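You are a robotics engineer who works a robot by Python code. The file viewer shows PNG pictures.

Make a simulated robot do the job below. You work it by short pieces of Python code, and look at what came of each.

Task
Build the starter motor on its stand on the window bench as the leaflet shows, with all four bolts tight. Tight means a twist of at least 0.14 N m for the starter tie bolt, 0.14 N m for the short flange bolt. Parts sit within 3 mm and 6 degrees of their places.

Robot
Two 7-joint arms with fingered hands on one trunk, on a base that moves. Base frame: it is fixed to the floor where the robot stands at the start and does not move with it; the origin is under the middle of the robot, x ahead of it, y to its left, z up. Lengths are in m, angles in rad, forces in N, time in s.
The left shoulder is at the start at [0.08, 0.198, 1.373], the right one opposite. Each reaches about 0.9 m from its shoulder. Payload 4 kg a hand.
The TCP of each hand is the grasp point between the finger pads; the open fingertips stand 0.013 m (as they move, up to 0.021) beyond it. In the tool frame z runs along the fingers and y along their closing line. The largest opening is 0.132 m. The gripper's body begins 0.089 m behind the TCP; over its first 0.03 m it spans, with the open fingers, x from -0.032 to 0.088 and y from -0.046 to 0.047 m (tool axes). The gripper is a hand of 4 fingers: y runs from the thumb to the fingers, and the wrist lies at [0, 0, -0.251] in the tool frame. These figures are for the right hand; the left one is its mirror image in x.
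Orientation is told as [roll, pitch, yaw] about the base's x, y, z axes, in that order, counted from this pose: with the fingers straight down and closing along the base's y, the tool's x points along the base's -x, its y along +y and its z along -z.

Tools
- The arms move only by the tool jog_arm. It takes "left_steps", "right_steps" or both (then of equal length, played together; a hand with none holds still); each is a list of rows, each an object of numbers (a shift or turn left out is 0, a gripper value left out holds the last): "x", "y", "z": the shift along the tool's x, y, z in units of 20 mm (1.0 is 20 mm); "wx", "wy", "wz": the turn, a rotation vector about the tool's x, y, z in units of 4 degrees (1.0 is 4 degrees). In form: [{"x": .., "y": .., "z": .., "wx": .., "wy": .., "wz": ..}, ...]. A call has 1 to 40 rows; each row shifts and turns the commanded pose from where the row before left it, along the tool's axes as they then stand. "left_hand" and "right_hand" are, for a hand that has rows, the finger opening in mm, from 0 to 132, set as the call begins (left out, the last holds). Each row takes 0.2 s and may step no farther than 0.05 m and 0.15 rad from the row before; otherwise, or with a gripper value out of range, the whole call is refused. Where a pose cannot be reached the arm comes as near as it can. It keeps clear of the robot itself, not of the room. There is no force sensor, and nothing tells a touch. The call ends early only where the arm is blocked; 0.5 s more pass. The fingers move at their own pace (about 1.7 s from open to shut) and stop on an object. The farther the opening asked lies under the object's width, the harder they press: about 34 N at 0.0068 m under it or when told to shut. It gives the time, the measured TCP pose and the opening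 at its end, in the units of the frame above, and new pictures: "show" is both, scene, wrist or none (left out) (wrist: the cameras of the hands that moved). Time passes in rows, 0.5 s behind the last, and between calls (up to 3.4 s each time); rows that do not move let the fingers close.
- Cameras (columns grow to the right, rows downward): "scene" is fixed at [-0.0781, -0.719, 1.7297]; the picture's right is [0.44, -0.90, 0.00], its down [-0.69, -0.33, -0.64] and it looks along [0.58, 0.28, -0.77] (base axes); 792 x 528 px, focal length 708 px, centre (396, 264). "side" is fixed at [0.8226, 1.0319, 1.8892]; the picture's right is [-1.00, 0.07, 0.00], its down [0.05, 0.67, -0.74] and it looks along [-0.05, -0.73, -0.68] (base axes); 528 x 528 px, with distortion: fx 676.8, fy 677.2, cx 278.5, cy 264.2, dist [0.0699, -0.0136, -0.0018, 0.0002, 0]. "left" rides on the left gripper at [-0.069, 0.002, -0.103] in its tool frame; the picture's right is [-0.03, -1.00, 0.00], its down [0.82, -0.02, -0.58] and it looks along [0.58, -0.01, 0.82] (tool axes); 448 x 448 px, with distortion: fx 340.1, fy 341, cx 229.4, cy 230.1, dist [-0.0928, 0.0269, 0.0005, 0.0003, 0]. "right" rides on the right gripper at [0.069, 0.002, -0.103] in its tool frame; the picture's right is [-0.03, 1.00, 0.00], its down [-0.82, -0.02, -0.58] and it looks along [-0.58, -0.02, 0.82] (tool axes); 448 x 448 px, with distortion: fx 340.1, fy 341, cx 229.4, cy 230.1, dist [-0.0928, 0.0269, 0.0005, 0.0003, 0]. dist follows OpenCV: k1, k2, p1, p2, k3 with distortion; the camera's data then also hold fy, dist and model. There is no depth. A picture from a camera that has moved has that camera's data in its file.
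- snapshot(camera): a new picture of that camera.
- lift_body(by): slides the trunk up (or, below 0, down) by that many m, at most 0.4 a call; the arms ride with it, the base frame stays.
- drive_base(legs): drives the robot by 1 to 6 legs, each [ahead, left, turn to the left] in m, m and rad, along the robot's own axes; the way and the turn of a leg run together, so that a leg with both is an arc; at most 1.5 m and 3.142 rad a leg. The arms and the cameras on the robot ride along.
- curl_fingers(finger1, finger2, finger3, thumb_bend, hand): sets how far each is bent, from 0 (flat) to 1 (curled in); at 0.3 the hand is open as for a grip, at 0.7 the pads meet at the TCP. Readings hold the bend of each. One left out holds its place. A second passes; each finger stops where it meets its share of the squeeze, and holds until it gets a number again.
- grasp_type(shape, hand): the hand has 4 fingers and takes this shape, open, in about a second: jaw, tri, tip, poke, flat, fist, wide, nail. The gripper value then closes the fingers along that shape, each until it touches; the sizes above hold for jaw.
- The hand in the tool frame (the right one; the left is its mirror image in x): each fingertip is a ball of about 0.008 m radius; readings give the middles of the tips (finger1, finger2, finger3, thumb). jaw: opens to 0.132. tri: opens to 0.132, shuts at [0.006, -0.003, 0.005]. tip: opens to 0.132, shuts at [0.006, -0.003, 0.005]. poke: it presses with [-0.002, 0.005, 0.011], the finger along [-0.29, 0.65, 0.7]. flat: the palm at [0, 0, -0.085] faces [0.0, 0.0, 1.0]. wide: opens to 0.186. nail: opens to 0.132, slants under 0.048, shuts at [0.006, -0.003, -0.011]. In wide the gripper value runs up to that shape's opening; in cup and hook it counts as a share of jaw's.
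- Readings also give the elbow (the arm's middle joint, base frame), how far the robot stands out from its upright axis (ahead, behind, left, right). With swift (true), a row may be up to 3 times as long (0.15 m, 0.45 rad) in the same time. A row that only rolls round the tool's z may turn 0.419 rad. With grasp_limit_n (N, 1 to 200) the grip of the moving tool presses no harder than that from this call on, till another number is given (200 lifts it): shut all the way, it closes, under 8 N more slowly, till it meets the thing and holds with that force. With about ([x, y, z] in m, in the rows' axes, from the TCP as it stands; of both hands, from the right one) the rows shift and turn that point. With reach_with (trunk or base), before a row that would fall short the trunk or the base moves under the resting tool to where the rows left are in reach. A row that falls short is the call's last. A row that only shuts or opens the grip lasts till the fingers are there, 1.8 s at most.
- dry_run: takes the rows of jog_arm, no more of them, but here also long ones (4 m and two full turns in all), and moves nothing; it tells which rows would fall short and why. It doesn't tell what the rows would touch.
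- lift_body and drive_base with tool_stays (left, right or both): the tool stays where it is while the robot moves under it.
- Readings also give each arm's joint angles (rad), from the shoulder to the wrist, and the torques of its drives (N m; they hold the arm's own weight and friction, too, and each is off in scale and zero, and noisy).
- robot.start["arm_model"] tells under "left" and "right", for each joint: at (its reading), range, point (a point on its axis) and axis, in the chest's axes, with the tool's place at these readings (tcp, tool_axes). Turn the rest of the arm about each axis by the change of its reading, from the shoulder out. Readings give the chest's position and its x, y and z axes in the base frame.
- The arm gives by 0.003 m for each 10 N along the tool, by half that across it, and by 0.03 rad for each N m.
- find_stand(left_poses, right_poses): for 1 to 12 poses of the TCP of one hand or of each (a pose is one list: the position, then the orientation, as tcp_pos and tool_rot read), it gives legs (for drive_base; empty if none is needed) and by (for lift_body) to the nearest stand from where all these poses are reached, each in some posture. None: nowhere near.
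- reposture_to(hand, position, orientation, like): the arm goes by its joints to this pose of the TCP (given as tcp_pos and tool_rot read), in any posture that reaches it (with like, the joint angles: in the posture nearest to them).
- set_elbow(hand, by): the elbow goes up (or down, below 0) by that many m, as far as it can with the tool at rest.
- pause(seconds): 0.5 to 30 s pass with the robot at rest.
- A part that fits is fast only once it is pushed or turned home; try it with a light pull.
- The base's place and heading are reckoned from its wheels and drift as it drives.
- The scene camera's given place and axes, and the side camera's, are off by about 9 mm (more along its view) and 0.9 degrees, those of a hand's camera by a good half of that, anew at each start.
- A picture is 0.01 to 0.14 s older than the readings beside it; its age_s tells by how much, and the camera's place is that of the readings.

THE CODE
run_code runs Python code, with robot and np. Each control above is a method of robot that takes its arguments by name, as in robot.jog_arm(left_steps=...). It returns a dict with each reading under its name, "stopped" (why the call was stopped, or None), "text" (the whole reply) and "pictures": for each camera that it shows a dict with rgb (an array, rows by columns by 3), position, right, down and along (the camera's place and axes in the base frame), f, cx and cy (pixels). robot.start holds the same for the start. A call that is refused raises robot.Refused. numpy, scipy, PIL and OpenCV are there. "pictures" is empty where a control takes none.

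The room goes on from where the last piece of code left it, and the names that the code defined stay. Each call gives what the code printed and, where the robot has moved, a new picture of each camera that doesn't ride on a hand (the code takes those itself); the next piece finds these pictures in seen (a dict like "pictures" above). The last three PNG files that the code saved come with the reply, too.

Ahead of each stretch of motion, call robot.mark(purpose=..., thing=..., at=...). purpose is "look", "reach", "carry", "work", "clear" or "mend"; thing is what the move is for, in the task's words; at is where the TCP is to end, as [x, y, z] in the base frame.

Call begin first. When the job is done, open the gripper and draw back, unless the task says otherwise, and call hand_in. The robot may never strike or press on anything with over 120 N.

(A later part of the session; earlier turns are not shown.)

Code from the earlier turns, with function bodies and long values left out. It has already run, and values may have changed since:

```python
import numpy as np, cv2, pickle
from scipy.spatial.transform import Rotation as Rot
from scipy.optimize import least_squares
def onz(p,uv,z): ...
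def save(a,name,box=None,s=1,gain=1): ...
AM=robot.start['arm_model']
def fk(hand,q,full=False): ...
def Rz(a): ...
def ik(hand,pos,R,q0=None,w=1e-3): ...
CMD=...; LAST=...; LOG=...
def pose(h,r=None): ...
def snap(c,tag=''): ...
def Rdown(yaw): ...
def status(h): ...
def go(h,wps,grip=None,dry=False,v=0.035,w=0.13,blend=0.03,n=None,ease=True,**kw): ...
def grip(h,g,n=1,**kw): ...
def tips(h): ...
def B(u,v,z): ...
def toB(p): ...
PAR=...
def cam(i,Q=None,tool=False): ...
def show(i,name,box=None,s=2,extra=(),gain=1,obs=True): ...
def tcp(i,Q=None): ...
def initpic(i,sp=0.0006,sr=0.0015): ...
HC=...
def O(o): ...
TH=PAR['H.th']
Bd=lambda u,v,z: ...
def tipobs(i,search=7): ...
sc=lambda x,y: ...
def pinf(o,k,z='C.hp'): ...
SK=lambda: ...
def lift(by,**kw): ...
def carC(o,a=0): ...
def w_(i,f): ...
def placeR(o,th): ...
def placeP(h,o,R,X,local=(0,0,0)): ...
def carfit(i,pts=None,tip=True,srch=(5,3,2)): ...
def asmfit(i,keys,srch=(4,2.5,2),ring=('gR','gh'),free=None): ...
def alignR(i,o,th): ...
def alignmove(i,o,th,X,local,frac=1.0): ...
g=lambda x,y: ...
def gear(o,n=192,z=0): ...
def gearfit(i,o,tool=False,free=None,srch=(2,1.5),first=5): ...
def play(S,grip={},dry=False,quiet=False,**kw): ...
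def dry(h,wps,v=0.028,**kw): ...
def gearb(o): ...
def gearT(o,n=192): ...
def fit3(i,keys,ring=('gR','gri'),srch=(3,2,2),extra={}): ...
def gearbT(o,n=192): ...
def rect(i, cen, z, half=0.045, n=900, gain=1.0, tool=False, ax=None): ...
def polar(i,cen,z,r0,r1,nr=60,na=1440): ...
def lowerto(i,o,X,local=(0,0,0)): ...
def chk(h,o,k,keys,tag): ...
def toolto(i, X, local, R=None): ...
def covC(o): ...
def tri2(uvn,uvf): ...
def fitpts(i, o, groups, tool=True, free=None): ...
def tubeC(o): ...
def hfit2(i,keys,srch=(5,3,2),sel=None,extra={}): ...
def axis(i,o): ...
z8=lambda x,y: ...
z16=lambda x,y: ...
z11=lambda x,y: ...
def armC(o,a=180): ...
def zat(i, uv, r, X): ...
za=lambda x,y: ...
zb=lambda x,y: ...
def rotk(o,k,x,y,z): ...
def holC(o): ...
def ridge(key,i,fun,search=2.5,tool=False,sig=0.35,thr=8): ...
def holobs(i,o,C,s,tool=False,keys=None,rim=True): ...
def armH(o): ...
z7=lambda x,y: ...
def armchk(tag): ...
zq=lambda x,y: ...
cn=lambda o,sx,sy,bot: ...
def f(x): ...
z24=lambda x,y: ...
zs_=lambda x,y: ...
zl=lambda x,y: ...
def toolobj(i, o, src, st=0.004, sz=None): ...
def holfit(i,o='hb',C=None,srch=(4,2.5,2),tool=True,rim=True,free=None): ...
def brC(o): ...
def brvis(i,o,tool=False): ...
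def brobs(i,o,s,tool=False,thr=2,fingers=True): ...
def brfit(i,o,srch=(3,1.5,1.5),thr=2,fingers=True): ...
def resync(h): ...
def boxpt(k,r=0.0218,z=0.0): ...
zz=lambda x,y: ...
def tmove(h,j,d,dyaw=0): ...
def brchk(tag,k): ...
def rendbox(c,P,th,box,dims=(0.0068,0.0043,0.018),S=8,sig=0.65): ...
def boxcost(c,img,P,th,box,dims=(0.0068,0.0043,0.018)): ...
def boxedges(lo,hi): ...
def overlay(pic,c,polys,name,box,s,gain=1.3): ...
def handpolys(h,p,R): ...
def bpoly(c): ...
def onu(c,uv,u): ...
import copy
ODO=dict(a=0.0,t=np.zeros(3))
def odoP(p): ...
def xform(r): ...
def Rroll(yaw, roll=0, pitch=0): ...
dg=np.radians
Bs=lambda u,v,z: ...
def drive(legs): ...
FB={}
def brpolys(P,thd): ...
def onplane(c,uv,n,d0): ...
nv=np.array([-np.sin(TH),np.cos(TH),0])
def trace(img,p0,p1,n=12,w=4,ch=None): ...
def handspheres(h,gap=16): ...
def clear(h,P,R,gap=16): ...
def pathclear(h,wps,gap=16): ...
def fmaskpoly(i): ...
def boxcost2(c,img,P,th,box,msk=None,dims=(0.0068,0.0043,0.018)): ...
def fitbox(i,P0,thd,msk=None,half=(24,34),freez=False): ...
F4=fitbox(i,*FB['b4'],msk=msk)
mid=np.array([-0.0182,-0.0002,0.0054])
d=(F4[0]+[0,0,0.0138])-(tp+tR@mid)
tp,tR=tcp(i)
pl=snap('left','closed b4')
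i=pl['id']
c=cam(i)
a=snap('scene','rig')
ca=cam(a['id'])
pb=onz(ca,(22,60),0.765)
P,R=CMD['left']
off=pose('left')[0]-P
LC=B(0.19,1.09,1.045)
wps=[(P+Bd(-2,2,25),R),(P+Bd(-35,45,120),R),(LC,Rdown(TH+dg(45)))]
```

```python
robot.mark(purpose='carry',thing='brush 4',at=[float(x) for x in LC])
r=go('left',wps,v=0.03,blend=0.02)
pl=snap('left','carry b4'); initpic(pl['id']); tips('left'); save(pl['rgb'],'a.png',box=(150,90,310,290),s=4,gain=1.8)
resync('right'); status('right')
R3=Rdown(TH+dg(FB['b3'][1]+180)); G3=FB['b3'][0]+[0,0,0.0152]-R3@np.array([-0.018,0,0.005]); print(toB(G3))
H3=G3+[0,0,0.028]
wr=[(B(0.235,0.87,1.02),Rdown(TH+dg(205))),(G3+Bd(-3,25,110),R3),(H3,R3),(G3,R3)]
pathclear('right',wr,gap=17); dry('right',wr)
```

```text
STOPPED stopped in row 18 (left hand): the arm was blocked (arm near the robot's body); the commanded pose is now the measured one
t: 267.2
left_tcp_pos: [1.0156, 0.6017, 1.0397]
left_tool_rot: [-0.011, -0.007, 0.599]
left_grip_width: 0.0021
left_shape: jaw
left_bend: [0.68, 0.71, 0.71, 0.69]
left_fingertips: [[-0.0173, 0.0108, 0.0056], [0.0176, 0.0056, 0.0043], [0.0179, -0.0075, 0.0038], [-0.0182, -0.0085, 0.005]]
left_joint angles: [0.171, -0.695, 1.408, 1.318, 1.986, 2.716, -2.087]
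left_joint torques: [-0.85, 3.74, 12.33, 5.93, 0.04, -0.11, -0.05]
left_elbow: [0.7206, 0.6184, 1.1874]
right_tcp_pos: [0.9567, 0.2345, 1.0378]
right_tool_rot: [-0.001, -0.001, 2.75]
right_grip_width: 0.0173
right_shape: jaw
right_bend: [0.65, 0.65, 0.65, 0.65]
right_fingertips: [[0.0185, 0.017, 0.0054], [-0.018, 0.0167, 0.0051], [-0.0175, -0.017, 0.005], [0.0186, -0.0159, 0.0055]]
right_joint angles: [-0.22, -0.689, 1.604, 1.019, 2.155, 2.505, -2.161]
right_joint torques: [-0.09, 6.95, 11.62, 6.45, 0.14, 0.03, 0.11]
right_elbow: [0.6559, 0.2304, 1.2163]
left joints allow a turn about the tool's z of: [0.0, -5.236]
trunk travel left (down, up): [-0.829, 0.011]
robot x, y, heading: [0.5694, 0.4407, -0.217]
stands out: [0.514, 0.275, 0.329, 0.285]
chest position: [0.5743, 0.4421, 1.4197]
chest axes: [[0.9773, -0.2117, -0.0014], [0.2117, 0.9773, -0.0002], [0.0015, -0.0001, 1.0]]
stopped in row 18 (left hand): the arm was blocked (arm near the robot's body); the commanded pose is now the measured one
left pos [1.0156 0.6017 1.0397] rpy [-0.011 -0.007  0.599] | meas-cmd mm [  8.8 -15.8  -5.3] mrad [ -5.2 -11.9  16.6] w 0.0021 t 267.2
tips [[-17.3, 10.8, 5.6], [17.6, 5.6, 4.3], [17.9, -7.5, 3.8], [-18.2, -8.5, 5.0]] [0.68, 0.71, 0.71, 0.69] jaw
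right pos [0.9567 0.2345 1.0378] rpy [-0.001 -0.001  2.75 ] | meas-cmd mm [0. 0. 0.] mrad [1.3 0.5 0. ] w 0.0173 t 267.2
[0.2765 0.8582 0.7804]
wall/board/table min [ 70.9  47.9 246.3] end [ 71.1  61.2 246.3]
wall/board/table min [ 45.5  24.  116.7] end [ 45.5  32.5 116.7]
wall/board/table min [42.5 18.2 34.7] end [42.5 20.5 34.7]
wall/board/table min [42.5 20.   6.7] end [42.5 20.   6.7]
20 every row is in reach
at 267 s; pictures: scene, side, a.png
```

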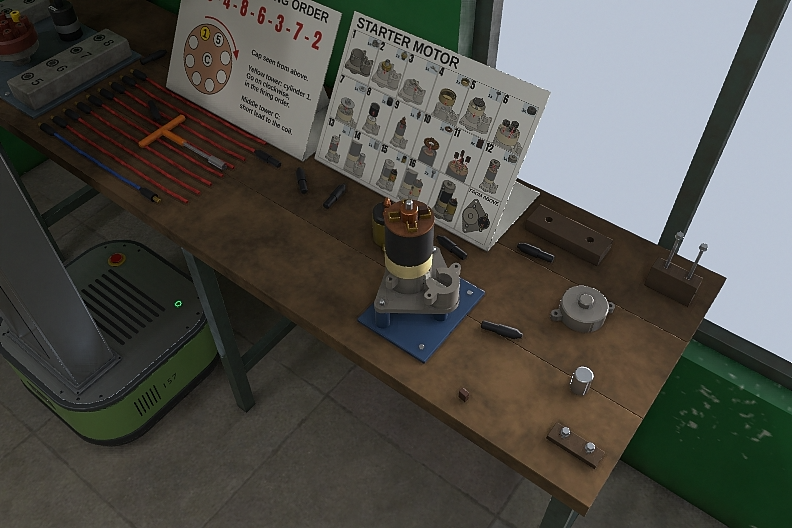

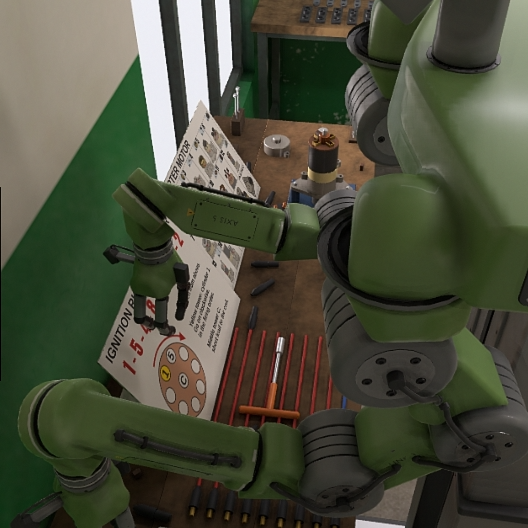

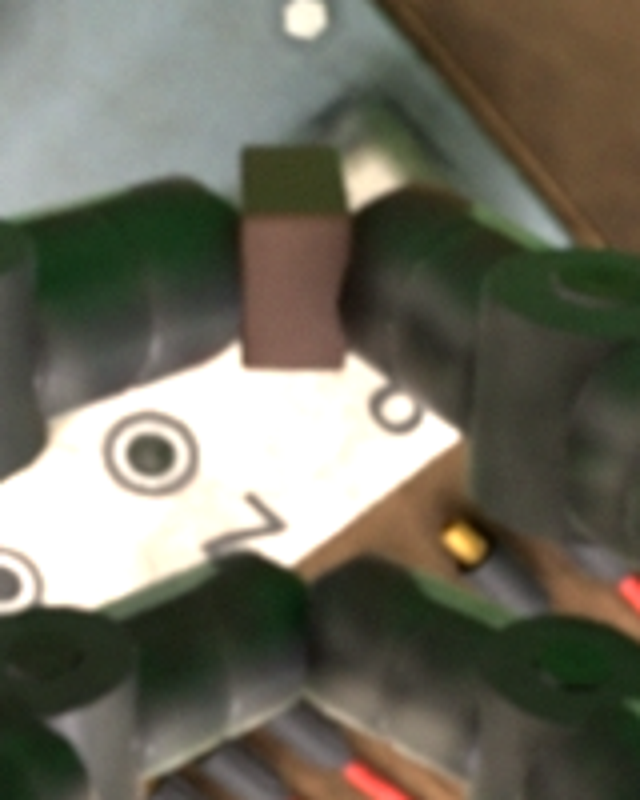

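```python
def shoulder(h):
    ax=np.array(LAST['chest axes']); return np.array(LAST['chest position'])+ax[0]*0.08+ax[1]*(0.197 if h=='left' else -0.197)
def guard(h,wps):
    p0=CMD[h][0]; s=shoulder(h); out=[]
    for p1,_ in wps:
        m=9
        for t in np.linspace(0.1,1,10):
            p=p0+(p1-p0)*t; rr_=np.linalg.norm((p-s)[:2]); dz=p[2]-s[2]
            m=min(m,rr_-np.interp(dz,[-0.66,-0.55,-0.45,-0.39,-0.35,-0.30,-0.25,-0.2],[0.25,0.29,0.33,0.36,0.37,0.41,0.47,0.50]))
        out.append((round(rr_,3),round(dz,3),round(m,3))); p0=p1
    print('guard (r,dz,margin)',[tuple(map(float,o)) for o in out])
guard('right',wr)
robot.mark(purpose='reach',thing='brush 3',at=[float(x) for x in G3])
r=go('right',wr[:3],grip=18,v=0.03,grasp_limit_n=7)
pr=snap('right','hover b3'); i=pr['id']; initpic(i); c=cam(i); tips('right'); print(i,LAST['right_elbow'])
overlay(LOG[i],c,brpolys(*FB['b3']),'a.png',(0,0,448,448),2.2,gain=1.8)
```

```text
guard (r,dz,margin) [(0.427, -0.4, -0.01), (0.467, -0.529, 0.082), (0.456, -0.611, 0.17), (0.456, -0.639, 0.189)]
right pos [1.0447 0.3732 0.8115] rpy [ 0.002  0.002 -2.6  ] | meas-cmd mm [-0.1  0.1  3.1] mrad [-0.7 -2.7  0.9] w 0.018 t 271.7
tips [[17.7, 17.4, 5.1], [-18.0, 16.7, 5.1], [-17.5, -17.0, 5.0], [18.6, -15.9, 5.5]] [0.65, 0.65, 0.65, 0.65] jaw
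171 [0.7649, 0.2824, 1.1611]
at 272 s; pictures: scene, side, a.png
```

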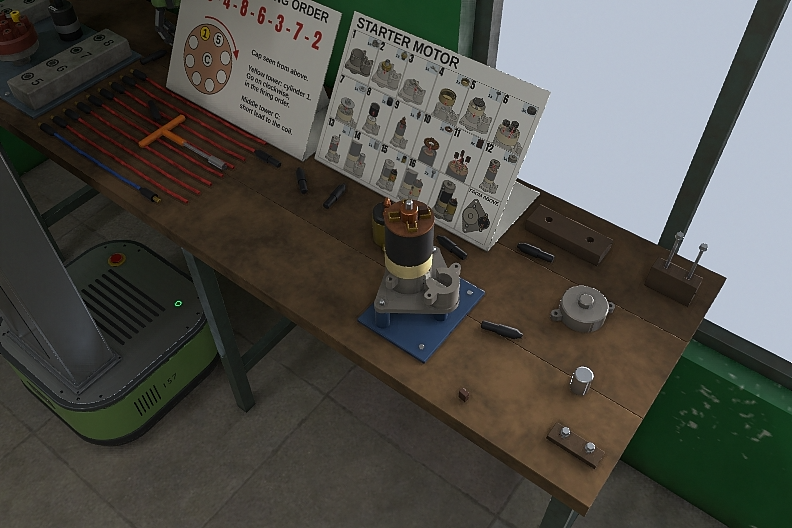

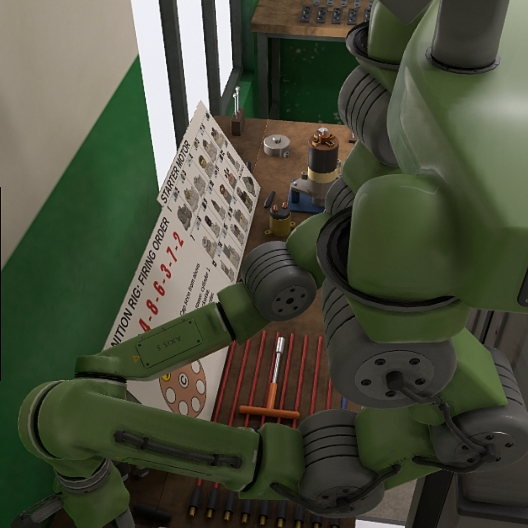

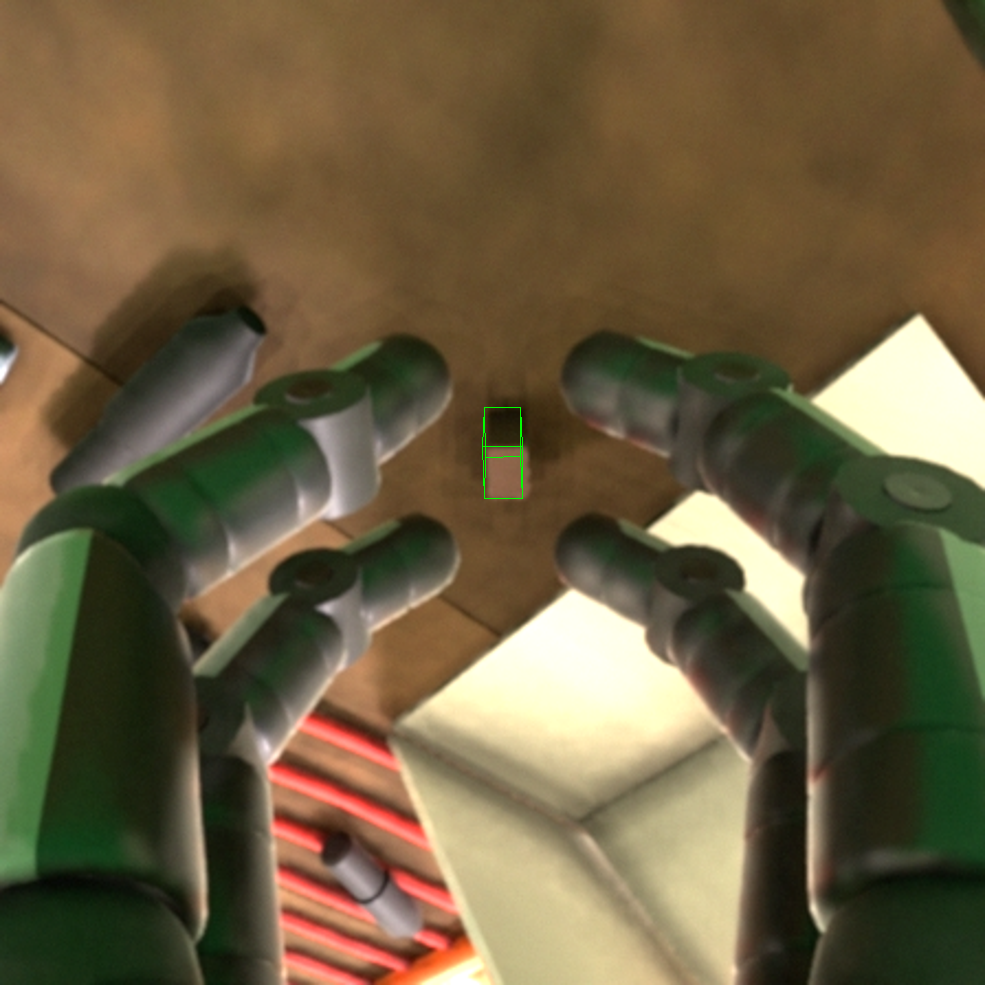

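```python
F3=fitbox(i,*FB['b3'],half=(20,30)); print(toB(F3[0]),F3[1])
tp,tR=tcp(i); midR=np.array([-0.0178,0.0006,0.005])
d=(F3[0]+[0,0,0.0152])-(tp+tR@midR); print(d*1000)
P,R=CMD['right']; dy=dg(F3[1]-FB['b3'][1])*0.7
Rn=Rz(dy)@R; Pn=P+d+R@midR-Rn@midR
r=go('right',[(P+(Pn-P)*[1,1,0.35],Rn),(Pn,Rn)],v=0.008,blend=0.004)
pr=snap('right','at b3'); i=pr['id']; initpic(i); c=cam(i); print(LAST['right_joint torques'])
tp,tR=tcp(i); print('pair-mid rel brush',Rz(-TH-dg(F3[1]))@(tp+tR@midR-F3[0])*1000)
overlay(LOG[i],c,brpolys(*F3),'a.png',(150,140,310,300),5,gain=2.2)
```

```text
fit [ 0.8364 -1.0408 -0.1749] 2.0971814069750483
[0.2643 0.8452 0.7602] 41.9119864032256
[  0.3537   0.1259 -30.7978]
right pos [1.0457 0.3729 0.7823] rpy [ 0.002  0.    -2.611] | meas-cmd mm [ 0.4 -0.2  4.7] mrad [-1.7 -1.  -1.5] w 0.018 t 273.2
[-0.16, 15.25, 10.36, 5.6, 0.14, 0.05, 0.1]
pair-mid rel brush [ 0.1629 -0.8451 16.8682]
at 273 s; pictures: scene, side, a.png
```

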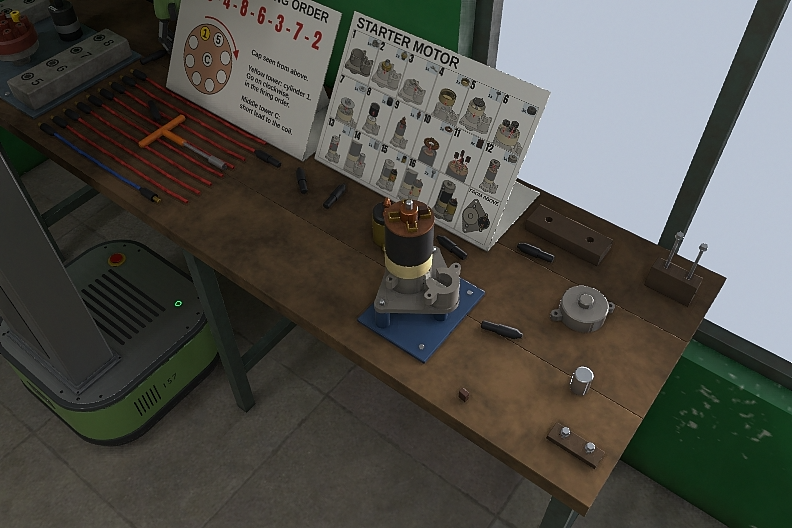

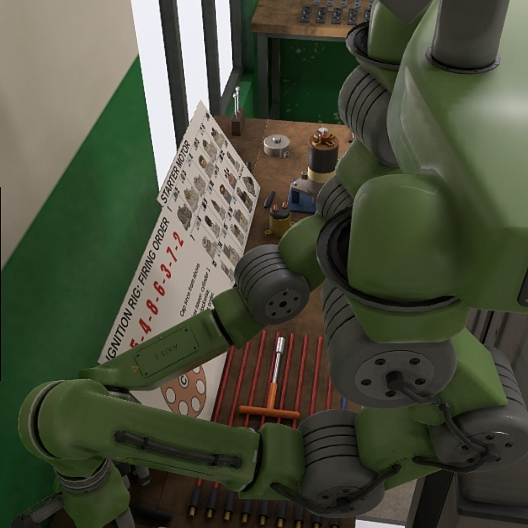

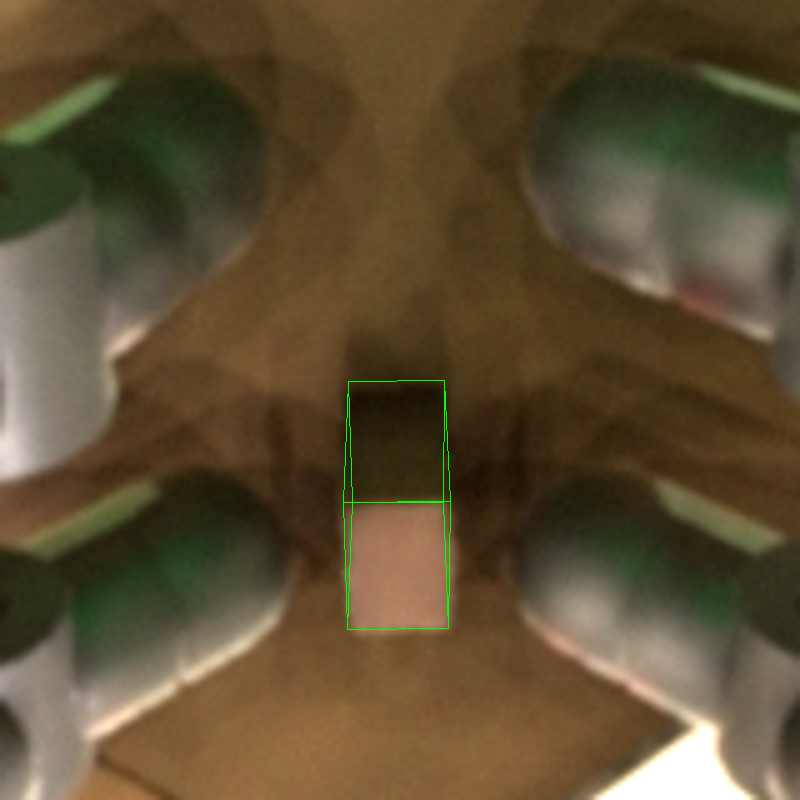

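```python
P,R=CMD['right']
r=go('right',[(P+[0,0,-0.002],R)],n=2)
grip('right',0,n=7,grasp_limit_n=7)
pr=snap('right','closed b3'); i=pr['id']; initpic(i); c=cam(i); print(LAST['right_joint torques'])
tp,tR=tcp(i); print('pair-mid rel brush',Rz(-TH-dg(F3[1]))@(tp+tR@midR-F3[0])*1000)
overlay(LOG[i],c,brpolys(*F3),'a.png',(150,140,310,300),5,gain=2.2)
```

```text
right pos [1.0458 0.3729 0.78  ] rpy [ 0.002  0.    -2.611] | meas-cmd mm [ 0.5 -0.2  4.4] mrad [-1.7 -1.  -1.5] w 0.018 t 273.8
right pos [1.0459 0.373  0.7797] rpy [ 0.002  0.    -2.609] | meas-cmd mm [ 0.6 -0.1  4.1] mrad [-1.7 -1.   0.5] w 0.0 t 276.0
tips [[18.2, 6.2, 3.4], [-17.8, 10.4, 5.9], [-18.2, -9.8, 4.7], [18.2, -5.6, 4.5]] [0.71, 0.69, 0.69, 0.7]
[-0.13, 14.81, 10.03, 5.43, 0.17, 0.14, 0.05]
pair-mid rel brush [ 0.5272 -0.5434 14.8185]
at 276 s; pictures: scene, side, a.png
```

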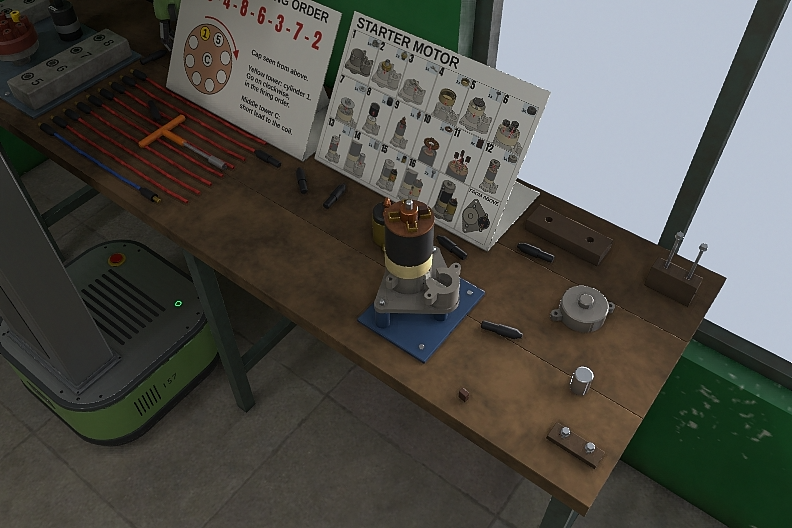

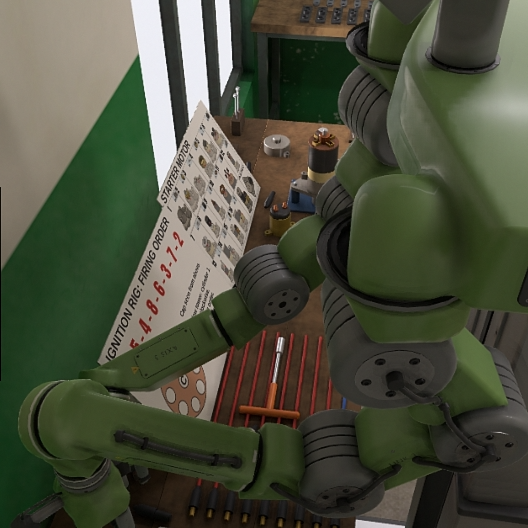

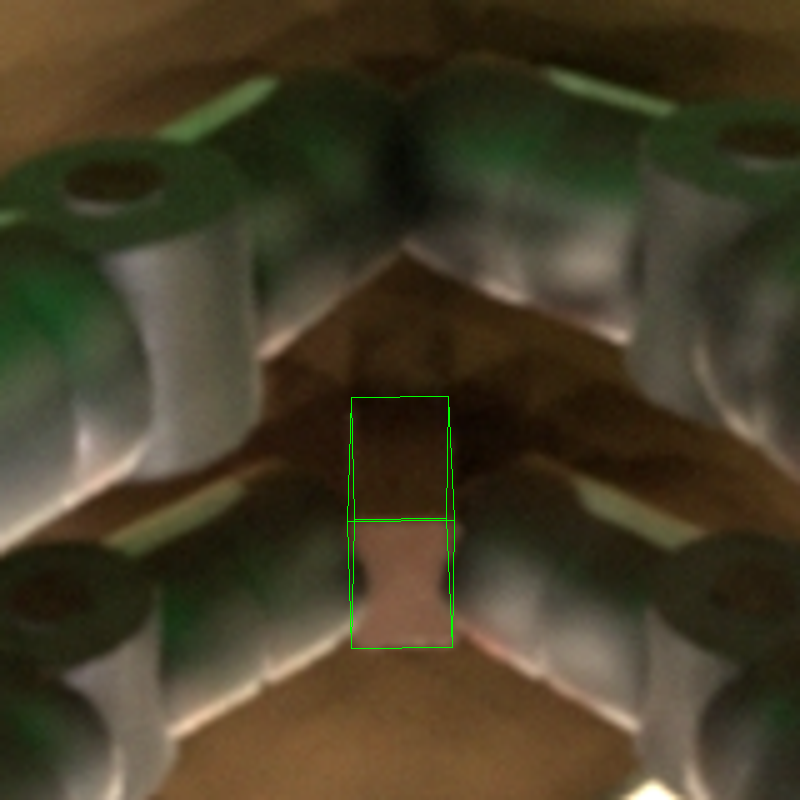

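```python
def emul(ub,vb,dth):
    x0,y0,t0=LAST['robot x, y, heading']; b1=B(ub,vb,0); Rm=Rz(t0-(TH+dg(dth)))
    return lambda u,v,z,yaw,R=None:(Rm@(B(u,v,z)-b1)+[x0,y0,0],Rm@(Rdown(TH+dg(yaw)) if R is None else R))
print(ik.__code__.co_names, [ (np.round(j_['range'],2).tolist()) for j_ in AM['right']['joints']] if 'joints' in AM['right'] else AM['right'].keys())
def tryik(h,pr_,q0=None):
    q0=np.array(LAST[h+'_joint angles']) if q0 is None else q0
    out=ik(h,pr_[0],pr_[1],q0); return out
E_=emul(-0.41,-0.17,12)
print(tryik('right',E_(-0.102,-0.183,0.78,81)))
```

```text
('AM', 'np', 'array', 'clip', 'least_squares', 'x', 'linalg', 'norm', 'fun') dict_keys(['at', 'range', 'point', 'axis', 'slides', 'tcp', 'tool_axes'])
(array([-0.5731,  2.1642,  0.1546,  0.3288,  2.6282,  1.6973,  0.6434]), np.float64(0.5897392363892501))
at 276 s; pictures: none, as the robot has not moved
```

```python
q=np.array(LAST['right_joint angles']); p_,R_c=fk('right',q)[:2]
ax=np.array(LAST['chest axes']); print(np.array(LAST['chest position'])+ax.T@p_,pose('right')[0]); print(AM['right']['range'],AM['left']['range']); print(q,LAST['left_joint angles'])
def ikc(h,pc,Rc,q0,j3=1.5,w3=0.02):
    rg=np.array(AM[h]['range'])
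    def f_(q):
        p,R=fk(h,q)[:2]; return np.r_[(p-pc)*3,Rot.from_matrix(R@Rc.T).as_rotvec(),w3*(q[2]-j3)]
    r_=least_squares(f_,np.clip(q0,rg[:,0]+1e-3,rg[:,1]-1e-3),bounds=(rg[:,0],rg[:,1])); return r_.x,np.linalg.norm(r_.fun[:6])
def reachq(h,stand,u,v,z,yaw,R=None,cz=1.426,j7=None):
    ub,vb,dth=stand; Rm=Rz(-TH-dg(dth)); pc=Rm@(B(u,v,z)-B(ub,vb,cz)); Rc=Rm@(Rdown(TH+dg(yaw)) if R is None else R)
    best=None
    for s7 in ((-2,0,2) if j7 is None else (j7,)):
        q0=np.array([0,-0.3,1.5,1.0,2.0,2.5,s7])*1.0; q0[4]=LAST[h+'_joint angles'][4]; q0[5]=LAST[h+'_joint angles'][5]
        q,e=ikc(h,pc,Rc,q0)
        if best is None or e<best[1]-1e-4: best=(q,e)
    s=pc-[0.08,0.197 if h=='left' else -0.197,0]
    return 'r=%.3f dir=%.0f q=%s e=%.3f'%(np.hypot(*s[:2]),np.degrees(np.arctan2(s[1],s[0])),np.round(best[0],2),best[1])
for st in [(-0.41,-0.17,12),(-0.42,-0.16,8)]:
    print(st)
    for nm,h,a_ in [('b4 hov','left',(-0.003,-0.003,1.015,45)),('b3','right',(0.028,0.028,1.0,225)),('b1 R','right',(-0.099,-0.165,0.78,-99)),('b1 R2','right',(-0.105,-0.2,0.78,81)),('b1 L','left',(-0.099,-0.165,0.78,81)),('135 R','right',(-0.028,0.028,1.0,-45)),('135 L','left',(-0.028,0.028,1.0,135)),('cap','right',(0.154,-0.252,0.785,45)),('tie','right',(0.271,-0.365,0.90,0)),('tie up','right',(0.271,-0.365,0.96,0)),('ear-','right',(-0.066,0,1.11,0))]:
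        print(' ',nm,reachq(h,st,*a_))
```

```text
[1.0438 0.3757 0.7801] [1.0459 0.373  0.7797]
[[-1.8675, 1.8675], [-1.15192, 2.16421], [-0.45379, 1.65806], [0.03491, 2.56563], [-2.86234, 2.86234], [-2.86234, 2.86234], [-3.00197, 3.00197]] [[-1.8675, 1.8675], [-1.15192, 2.16421], [-0.45379, 1.65806], [0.03491, 2.56563], [-2.86234, 2.86234], [-2.86234, 2.86234], [-3.00197, 3.00197]]
[-0.529  0.211  0.545  0.511  2.702  1.503 -2.225] [0.171, -0.698, 1.41, 1.321, 1.986, 2.716, -2.087]
(-0.41, -0.17, 12)
  b4 hov r=0.372 dir=-19 q=[-0.33 -0.54  1.5   0.89  2.26  2.36 -1.55] e=0.000
  b3 r=0.491 dir=38 q=[-0.65  0.11  1.42  0.03  2.53  1.9  -2.11] e=0.000
  b1 R r=0.264 dir=31 q=[-0.54 -0.82  1.5   0.41  2.79  1.29 -2.59] e=0.000
  b1 R2 r=0.236 dir=26 q=[-0.45 -0.94  1.5   0.53  2.79  1.28  0.46] e=0.000
  b1 L r=0.342 dir=-49 q=[-0.85 -0.4   1.41  0.03  2.8   1.24  0.14] e=0.000
  135 R r=0.457 dir=43 q=[-0.74 -0.12  1.5   0.27  2.47  2.03  2.63] e=0.000
  135 L r=0.345 dir=-14 q=[-0.25 -0.67  1.5   1.    2.29  2.31 -0.03] e=0.000
  cap r=0.455 dir=-0 q=[0.   0.24 0.81 0.03 2.79 1.28 0.64] e=0.001
  tie r=0.562 dir=-14 q=[ 0.24  0.75  0.47  0.03  0.43 -1.49 -1.17] e=0.003
  tie up r=0.562 dir=-14 q=[ 0.24  0.61  0.77  0.03  0.52 -1.7  -1.09] e=0.001
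  ear- r=0.413 dir=45 q=[-0.78 -0.26  1.54  0.79  1.85  2.86  1.26] e=0.000
(-0.42, -0.16, 8)
  b4 hov r=0.368 dir=-16 q=[-0.28 -0.56  1.5   0.91  2.26  2.36 -1.53] e=0.000
  b3 r=0.505 dir=39 q=[-0.68  0.19  1.34  0.03  2.53  1.9  -2.14] e=0.000
  b1 R r=0.279 dir=32 q=[-0.55 -0.75  1.5   0.33  2.79  1.28 -2.65] e=0.000
  b1 R2 r=0.253 dir=27 q=[-0.46 -0.87  1.5   0.46  2.78  1.29  0.4 ] e=0.000
  b1 L r=0.342 dir=-46 q=[-0.8  -0.39  1.41  0.03  2.8   1.24  0.17] e=0.000
  135 R r=0.469 dir=45 q=[-0.77 -0.05  1.5   0.16  2.5   1.97  2.62] e=0.000
  135 L r=0.341 dir=-11 q=[-0.2  -0.69  1.5   1.02  2.29  2.32 -0.01] e=0.000
  cap r=0.476 dir=3 q=[-0.05  0.41  0.62  0.03  2.8   1.25  0.63] e=0.002
  tie r=0.585 dir=-10 q=[ 0.18  1.    0.04  0.2   0.43 -1.47 -1.18] e=0.011
  tie up r=0.585 dir=-10 q=[ 0.18  0.82  0.51  0.03  0.49 -1.64 -1.12] e=0.002
  ear- r=0.424 dir=46 q=[-0.8  -0.2   1.5   0.76  1.87  2.84  1.24] e=0.000
at 276 s; pictures: none, as the robot has not moved
```

```python
P,R=CMD['right']
RCp=B(0.235,0.775,1.042)
wr=[(P+Bd(0,3,25),R),(P+Bd(-8,22,120),R),(B(0.24,0.86,1.0),R),(RCp,Rdown(TH+dg(215)))]
pathclear('right',wr,gap=6); guard('right',wr); dry('right',wr)
robot.mark(purpose='carry',thing='brush 3',at=[float(x) for x in RCp])
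r=go('right',wr,v=0.03,blend=0.025)
pr=snap('right','carry b3'); initpic(pr['id']); tips('right'); save(pr['rgb'],'a.png',box=(150,140,310,300),s=4,gain=1.3)
```

```text
wall/board/table min [41.7 18.5  1.9] end [41.7 25.6 26.9]
wall/board/table min [41.7 18.6 26.9] end [ 49.7  30.8 121.9]
wall/board/table min [ 49.7  24.4 121.9] end [ 78.6  51.  226.3]
wall/board/table min [ 77.7  39.6 226.3] end [ 77.7  52.2 268.3]
guard (r,dz,margin) [(0.457, -0.618, 0.192), (0.46, -0.523, 0.16), (0.425, -0.419, 0.079), (0.382, -0.377, 0.019)]
16 every row is in reach
right pos [0.9875 0.2998 1.0465] rpy [-0.005  0.004 -2.73 ] | meas-cmd mm [ 0.2 -0.1  4.5] mrad [ 6.2 -1.7  3.8] w 0.0 t 279.5
tips [[18.2, 6.2, 3.4], [-17.8, 10.4, 5.9], [-18.2, -9.8, 4.7], [18.2, -5.6, 4.5]] [0.71, 0.69, 0.69, 0.7] jaw
at 279 s; pictures: scene, side, a.png
```

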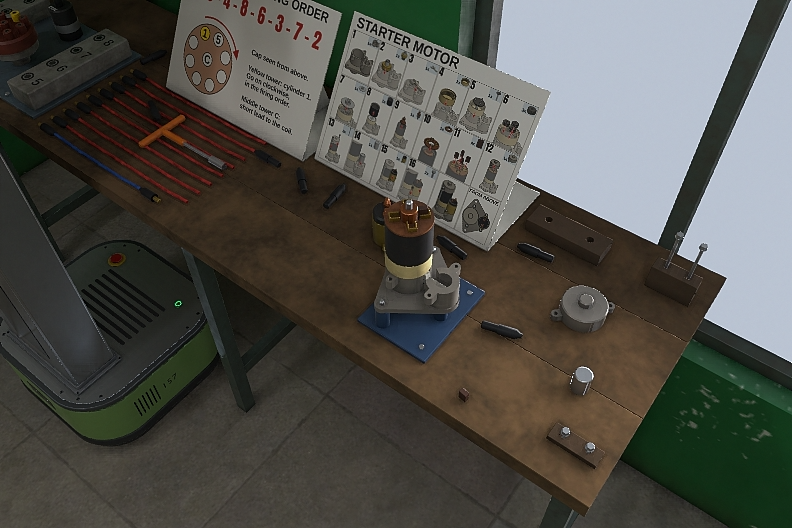

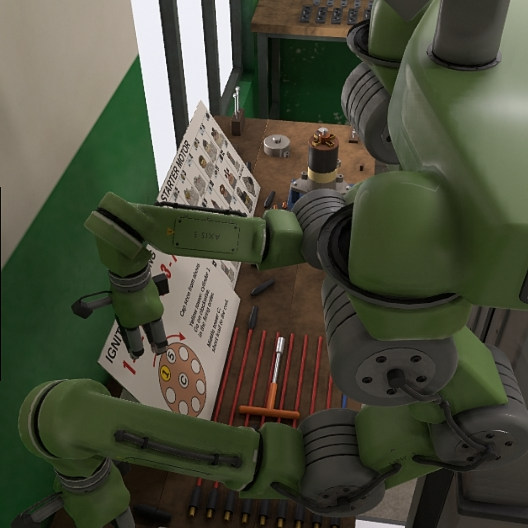

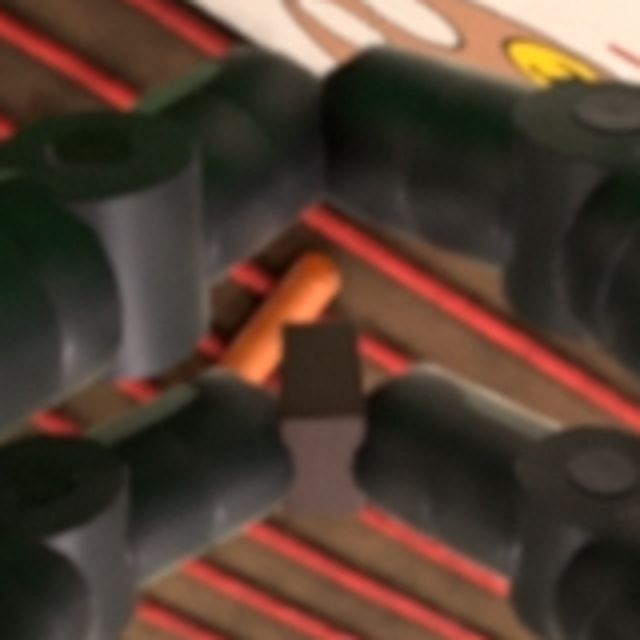

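```python
robot.mark(purpose='carry',thing='brushes 3 and 4 to the brush holder',at=[float(x) for x in B(-0.03,-0.2,1.045)])
r=drive([[-0.258,0,0],[0,-0.975,0.014]])
pl=snap('left','back'); pr=snap('right','back'); print(pl['id'],pr['id']); status('left'); status('right')
for p,nm in ((pl,'a.png'),(pr,'b.png')):
    initpic(p['id']); show(p['id'],nm,box=(0,0,448,448),s=2.2,obs=False,extra=[HC[k] for k in HC if k in('hF','eF','sF','sN','esN','esF','r3','r4')],gain=1.2)
print(list(HC.keys()))
```

```text
stopped None base [-0.4597 -0.1259  0.    ] head-TH 0.01603627663513363
left pos [ 0.5674 -0.2719  1.0385] rpy [-0.016 -0.006  0.623] | meas-cmd mm [ 0.9 -3.8 -1.2] mrad [-4.6 -2.1 -6. ] w 0.002 t 286.5
right pos [ 0.5454 -0.5732  1.0463] rpy [-0.005  0.002 -2.706] | meas-cmd mm [-1.9 -2.6  4.3] mrad [ 5.4  0.3 -2.2] w 0.0 t 286.5
175 176
left pos [ 0.5674 -0.2719  1.0385] rpy [-0.016 -0.006  0.623] | meas-cmd mm [ 0.9 -3.8 -1.2] mrad [-4.6 -2.1 -6. ] w 0.002 t 286.5
right pos [ 0.5454 -0.5732  1.0463] rpy [-0.005  0.002 -2.706] | meas-cmd mm [-1.9 -2.6  4.3] mrad [ 5.4  0.3 -2.2] w 0.0 t 286.5
['r1a', 'r1b', 'r1c', 'r2', 'r3', 'r4', 'hF', 'hN', 'sF', 'sN', 'eF', 'eN', 'esF', 'esN', 'lF1', 'lF-1', 'lN1', 'lN-1', 'lsF1', 'lsF-1', 'lsN1', 'lsN-1']
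at 286 s; pictures: scene, side, a.png, b.png
```

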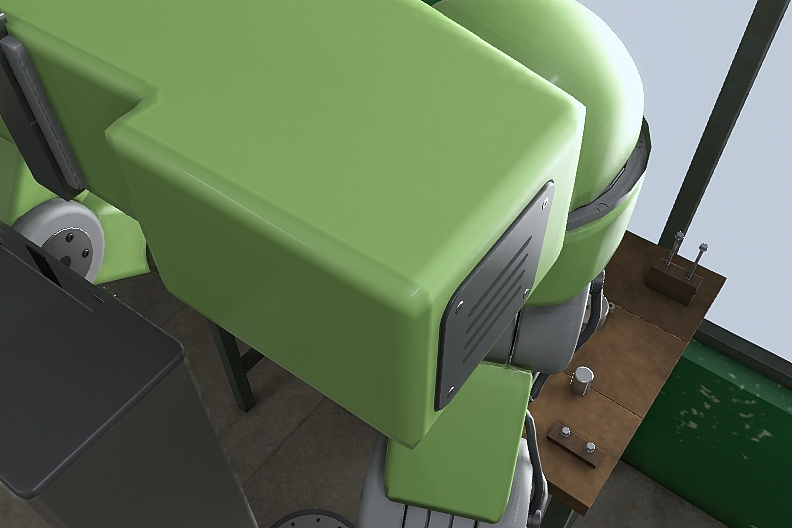

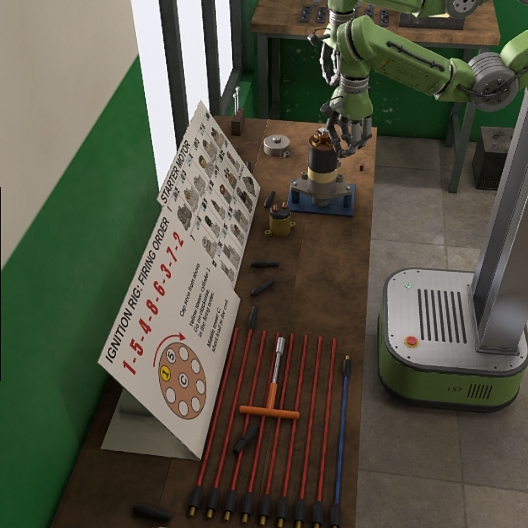

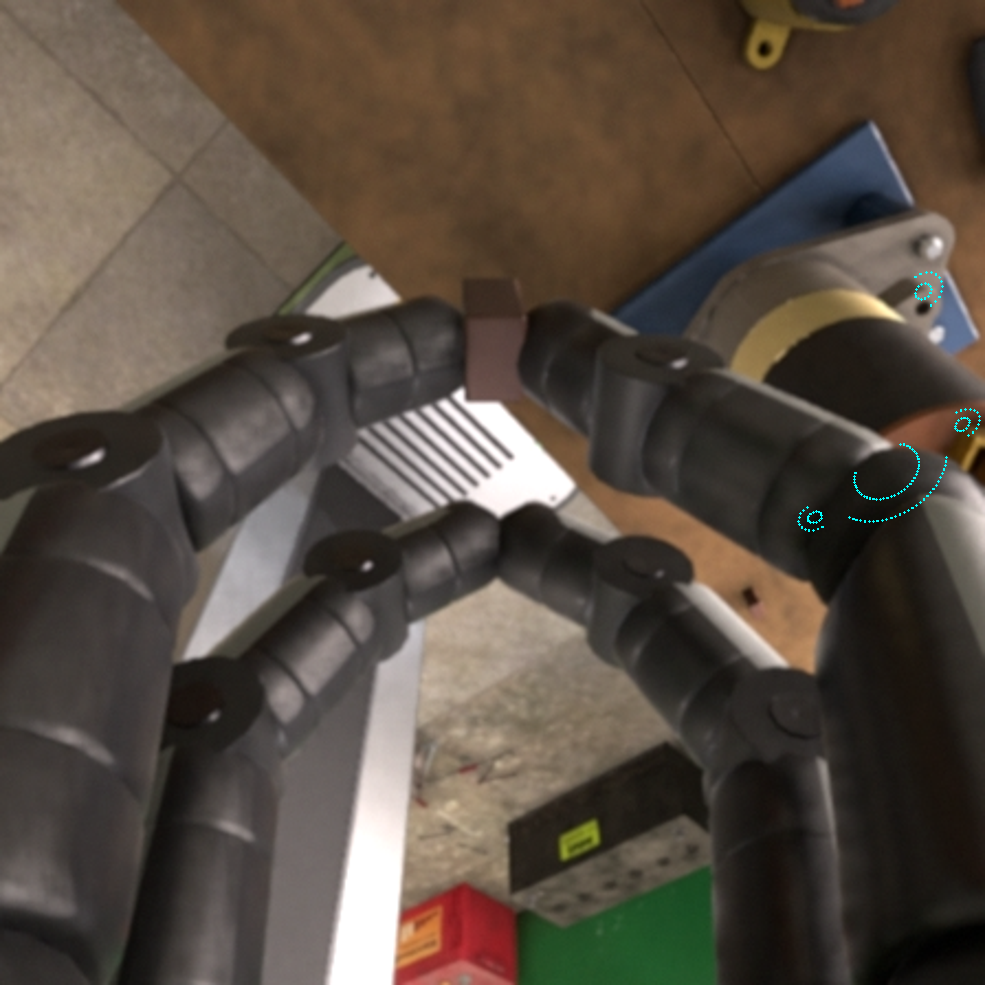

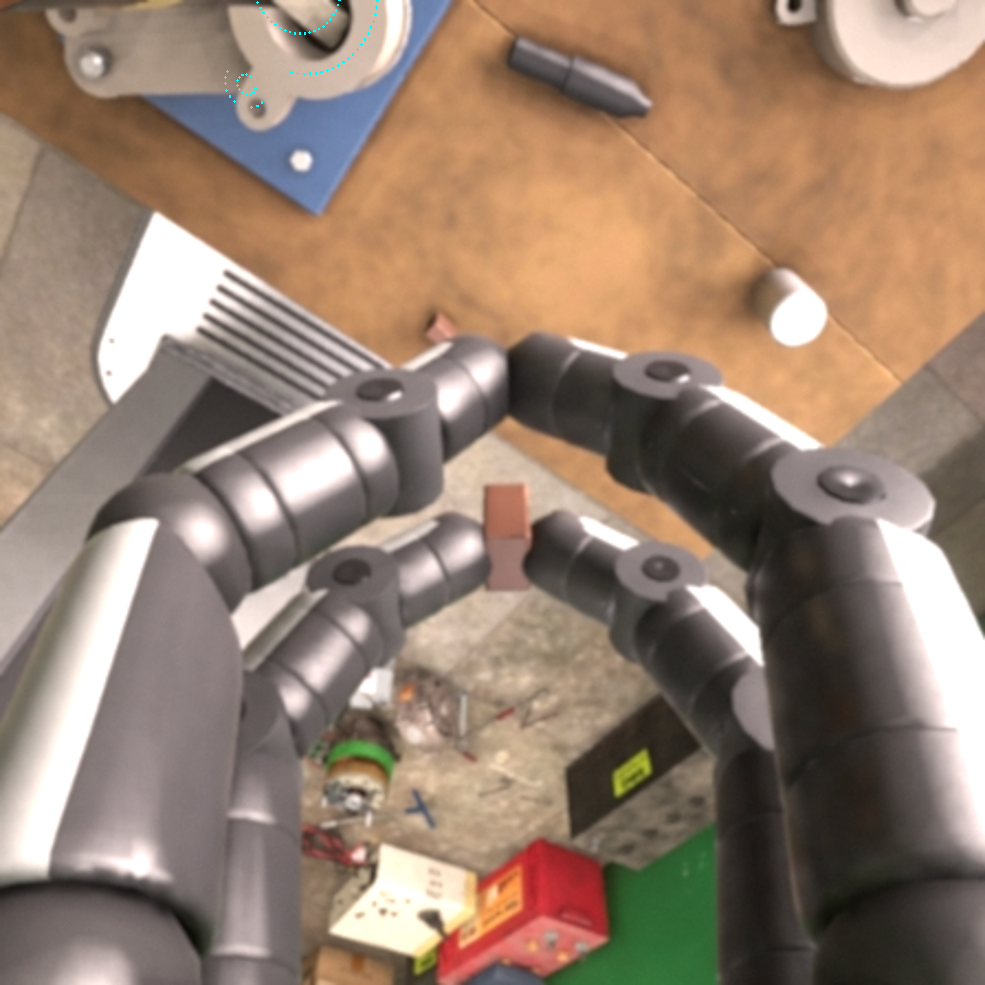

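```python
def cen(fun): 
    X_=np.array(fun(PAR)); return X_.mean(0)
hF,hN,sF,sN=[cen(HC[k]) for k in ('hF','hN','sF','sN')]
print([toB(x) for x in (hF,hN,sF,sN)])
ca=cam(160); cl=cam(175); cr=cam(176)
u2=lambda x,y,s=2.2:np.array([x,y])/s-0.5+0.5/s
pairs=[(hF,onz(cl,u2(923,308),hF[2])),(sN,onz(cr,u2(257,106),sN[2])),(onz(ca,(583.3,374),0.8002),onz(cr,u2(798,315),0.8002)),(O('k1')*[1,1,0]+[0,0,0.778],onz(cr,u2(441,331),0.778))]
for w_0,o_0 in pairs: print(toB(w_0),toB(o_0),(toB(w_0)-toB(o_0))*1000)
s1=onz(cr,u2(500,22),0.7602); s2=onz(cr,u2(897,380),0.7602); s3=onz(cl,u2(655,20),0.7602); print('seam now',toB(s1),toB(s2),toB(s3))
print('seam scene',toB(onz(ca,(640,417),0.7602)),toB(onz(ca,(560,370),0.7602)),toB(onz(ca,(300,218),0.7602)))
```

```text
[array([0.048 , 0.    , 0.8623]), array([-0.048 , -0.    ,  0.8623]), array([ 0.037 , -0.068 ,  0.8623]), array([-0.037 , -0.068 ,  0.8623])]
[0.048  0.     0.8623] [ 0.0451 -0.0066  0.8623] [2.8819 6.5778 0.    ]
[-0.037  -0.068   0.8623] [-0.0411 -0.0745  0.8623] [4.1551 6.4609 0.    ]
[ 0.0207 -0.3177  0.8002] [ 0.015  -0.3216  0.8002] [5.682  3.8989 0.    ]
[-0.1013 -0.1833  0.778 ] [-0.1055 -0.1879  0.778 ] [4.1944 4.6169 0.    ]
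seam now [ 0.0275 -0.1299  0.7602] [ 0.0216 -0.4209  0.7602] [0.0337 0.1289 0.7602]
seam scene [ 0.0314 -0.4161  0.7602] [ 0.0317 -0.2793  0.7602] [0.0312 0.2798 0.7602]
at 286 s; pictures: none, as the robot has not moved
```

```python
class Odo:
    """my own view of the robot: readings are corrected for the wheels' drift"""
    def __init__(s,r): s._r=r
    def __getattr__(s,n):
        v=getattr(s._r,n)
        if n in ('jog_arm','snapshot','lift_body','drive_base','curl_fingers','grasp_type','set_elbow','pause','reposture_to'): return lambda *a,**k: xform(v(*a,**k))
        return v
if not isinstance(robot,Odo): RAW=robot; robot=Odo(RAW)
def reloc(da,about,d):
    # readings so far: rotate by da about 'about', then shift by d
    Rm=Rz(da); about=np.array(about)*[1,1,0]; d=np.array(d)*[1,1,0]; t=about+d-Rm@about
    ODO['a']+=da; ODO['t']=Rm@ODO['t']+t
    for h in ('left','right'): CMD[h]=[Rm@CMD[h][0]+t,Rm@CMD[h][1]]
    print('ODO',ODO)
reloc(0.018,B(-0.02,-0.05,0),Bd(3.2,6.5,0))
pl=snap('left','back2'); pr=snap('right','back2'); print(pl['id'],pr['id']); status('left'); status('right')
for p,nm,bx in ((pl,'a.png',(300,30,448,230)),(pr,'b.png',(0,0,230,130))):
    initpic(p['id']); show(p['id'],nm,box=bx,s=4,obs=False,extra=[HC[k] for k in HC if k in('hF','eF','sF','sN','esN','esF','r3','r4','hN','eN')],gain=1.2)
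```

```text
ODO {'a': 0.018, 't': array([-0.0037, -0.0046,  0.    ])}
177 178
left pos [ 0.5674 -0.2719  1.0385] rpy [-0.016 -0.006  0.623] | meas-cmd mm [-0.1 -9.4 -1.2] mrad [ -4.6  -2.2 -24. ] w 0.002 t 286.5
right pos [ 0.5454 -0.5732  1.0463] rpy [-0.005  0.002 -2.706] | meas-cmd mm [-8.4 -7.9  4.3] mrad [  5.4   0.4 -20.2] w 0.0 t 286.5
at 286 s; pictures: a.png, b.png
```

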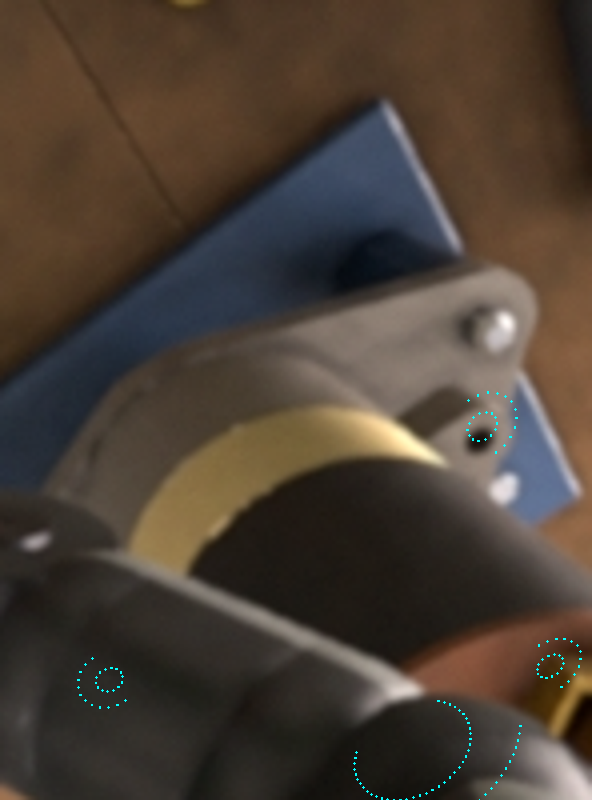

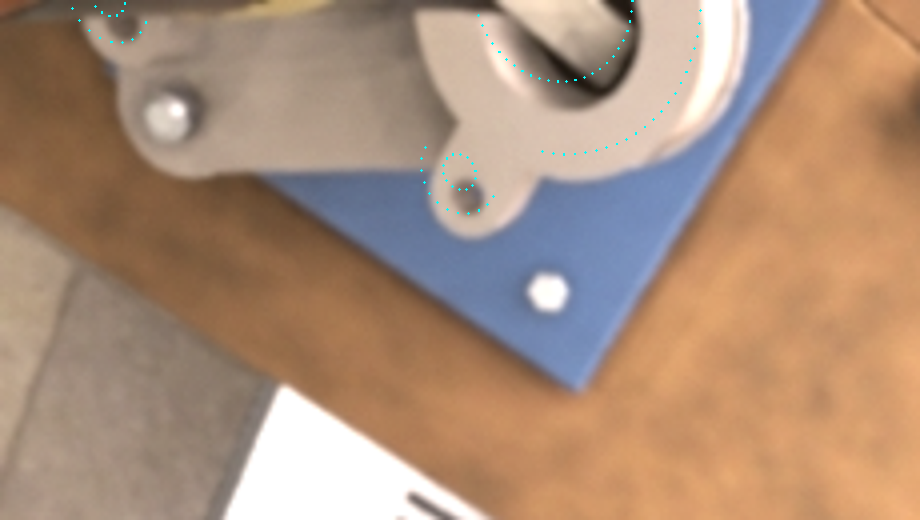

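```python
def xfLAST(da,t):
    keep=dict(ODO); ODO['a']=da; ODO['t']=np.array(t); tmp={k:copy.deepcopy(v) for k,v in LAST.items() if k!='pictures'}; xform(tmp); LAST.update(tmp); ODO.update(keep)
xfLAST(ODO['a'],ODO['t'])
def reloc(da,about,d):
    Rm=Rz(da); about=np.array(about)*[1,1,0]; d=np.array(d)*[1,1,0]; t=about+d-Rm@about
    ODO['a']+=da; ODO['t']=Rm@ODO['t']+t; xfLAST(da,t)
    for h in ('left','right'): CMD[h]=[Rm@CMD[h][0]+t,Rm@CMD[h][1]]
    print('ODO',ODO)
print(isinstance(robot,Odo))
pl=snap('left','back2'); pr=snap('right','back2'); print(pl['id'],pr['id']); status('left'); status('right')
for p,nm,bx in ((pl,'a.png',(300,30,448,230)),(pr,'b.png',(0,0,230,130))):
    initpic(p['id']); show(p['id'],nm,box=bx,s=4,obs=False,extra=[HC[k] for k in HC if k in('hF','eF','sF','sN','esN','esF','r3','r4','hN','eN')],gain=1.2)
```

```text
False
179 180
left pos [ 0.5685 -0.2663  1.0385] rpy [-0.016 -0.006  0.641] | meas-cmd mm [ 1.  -3.8 -1.2] mrad [-4.6 -2.2 -6. ] w 0.002 t 286.5
right pos [ 0.5519 -0.5679  1.0463] rpy [-0.005  0.002 -2.688] | meas-cmd mm [-1.8 -2.7  4.3] mrad [ 5.4  0.4 -2.2] w 0.0 t 286.5
at 286 s; pictures: a.png, b.png
```

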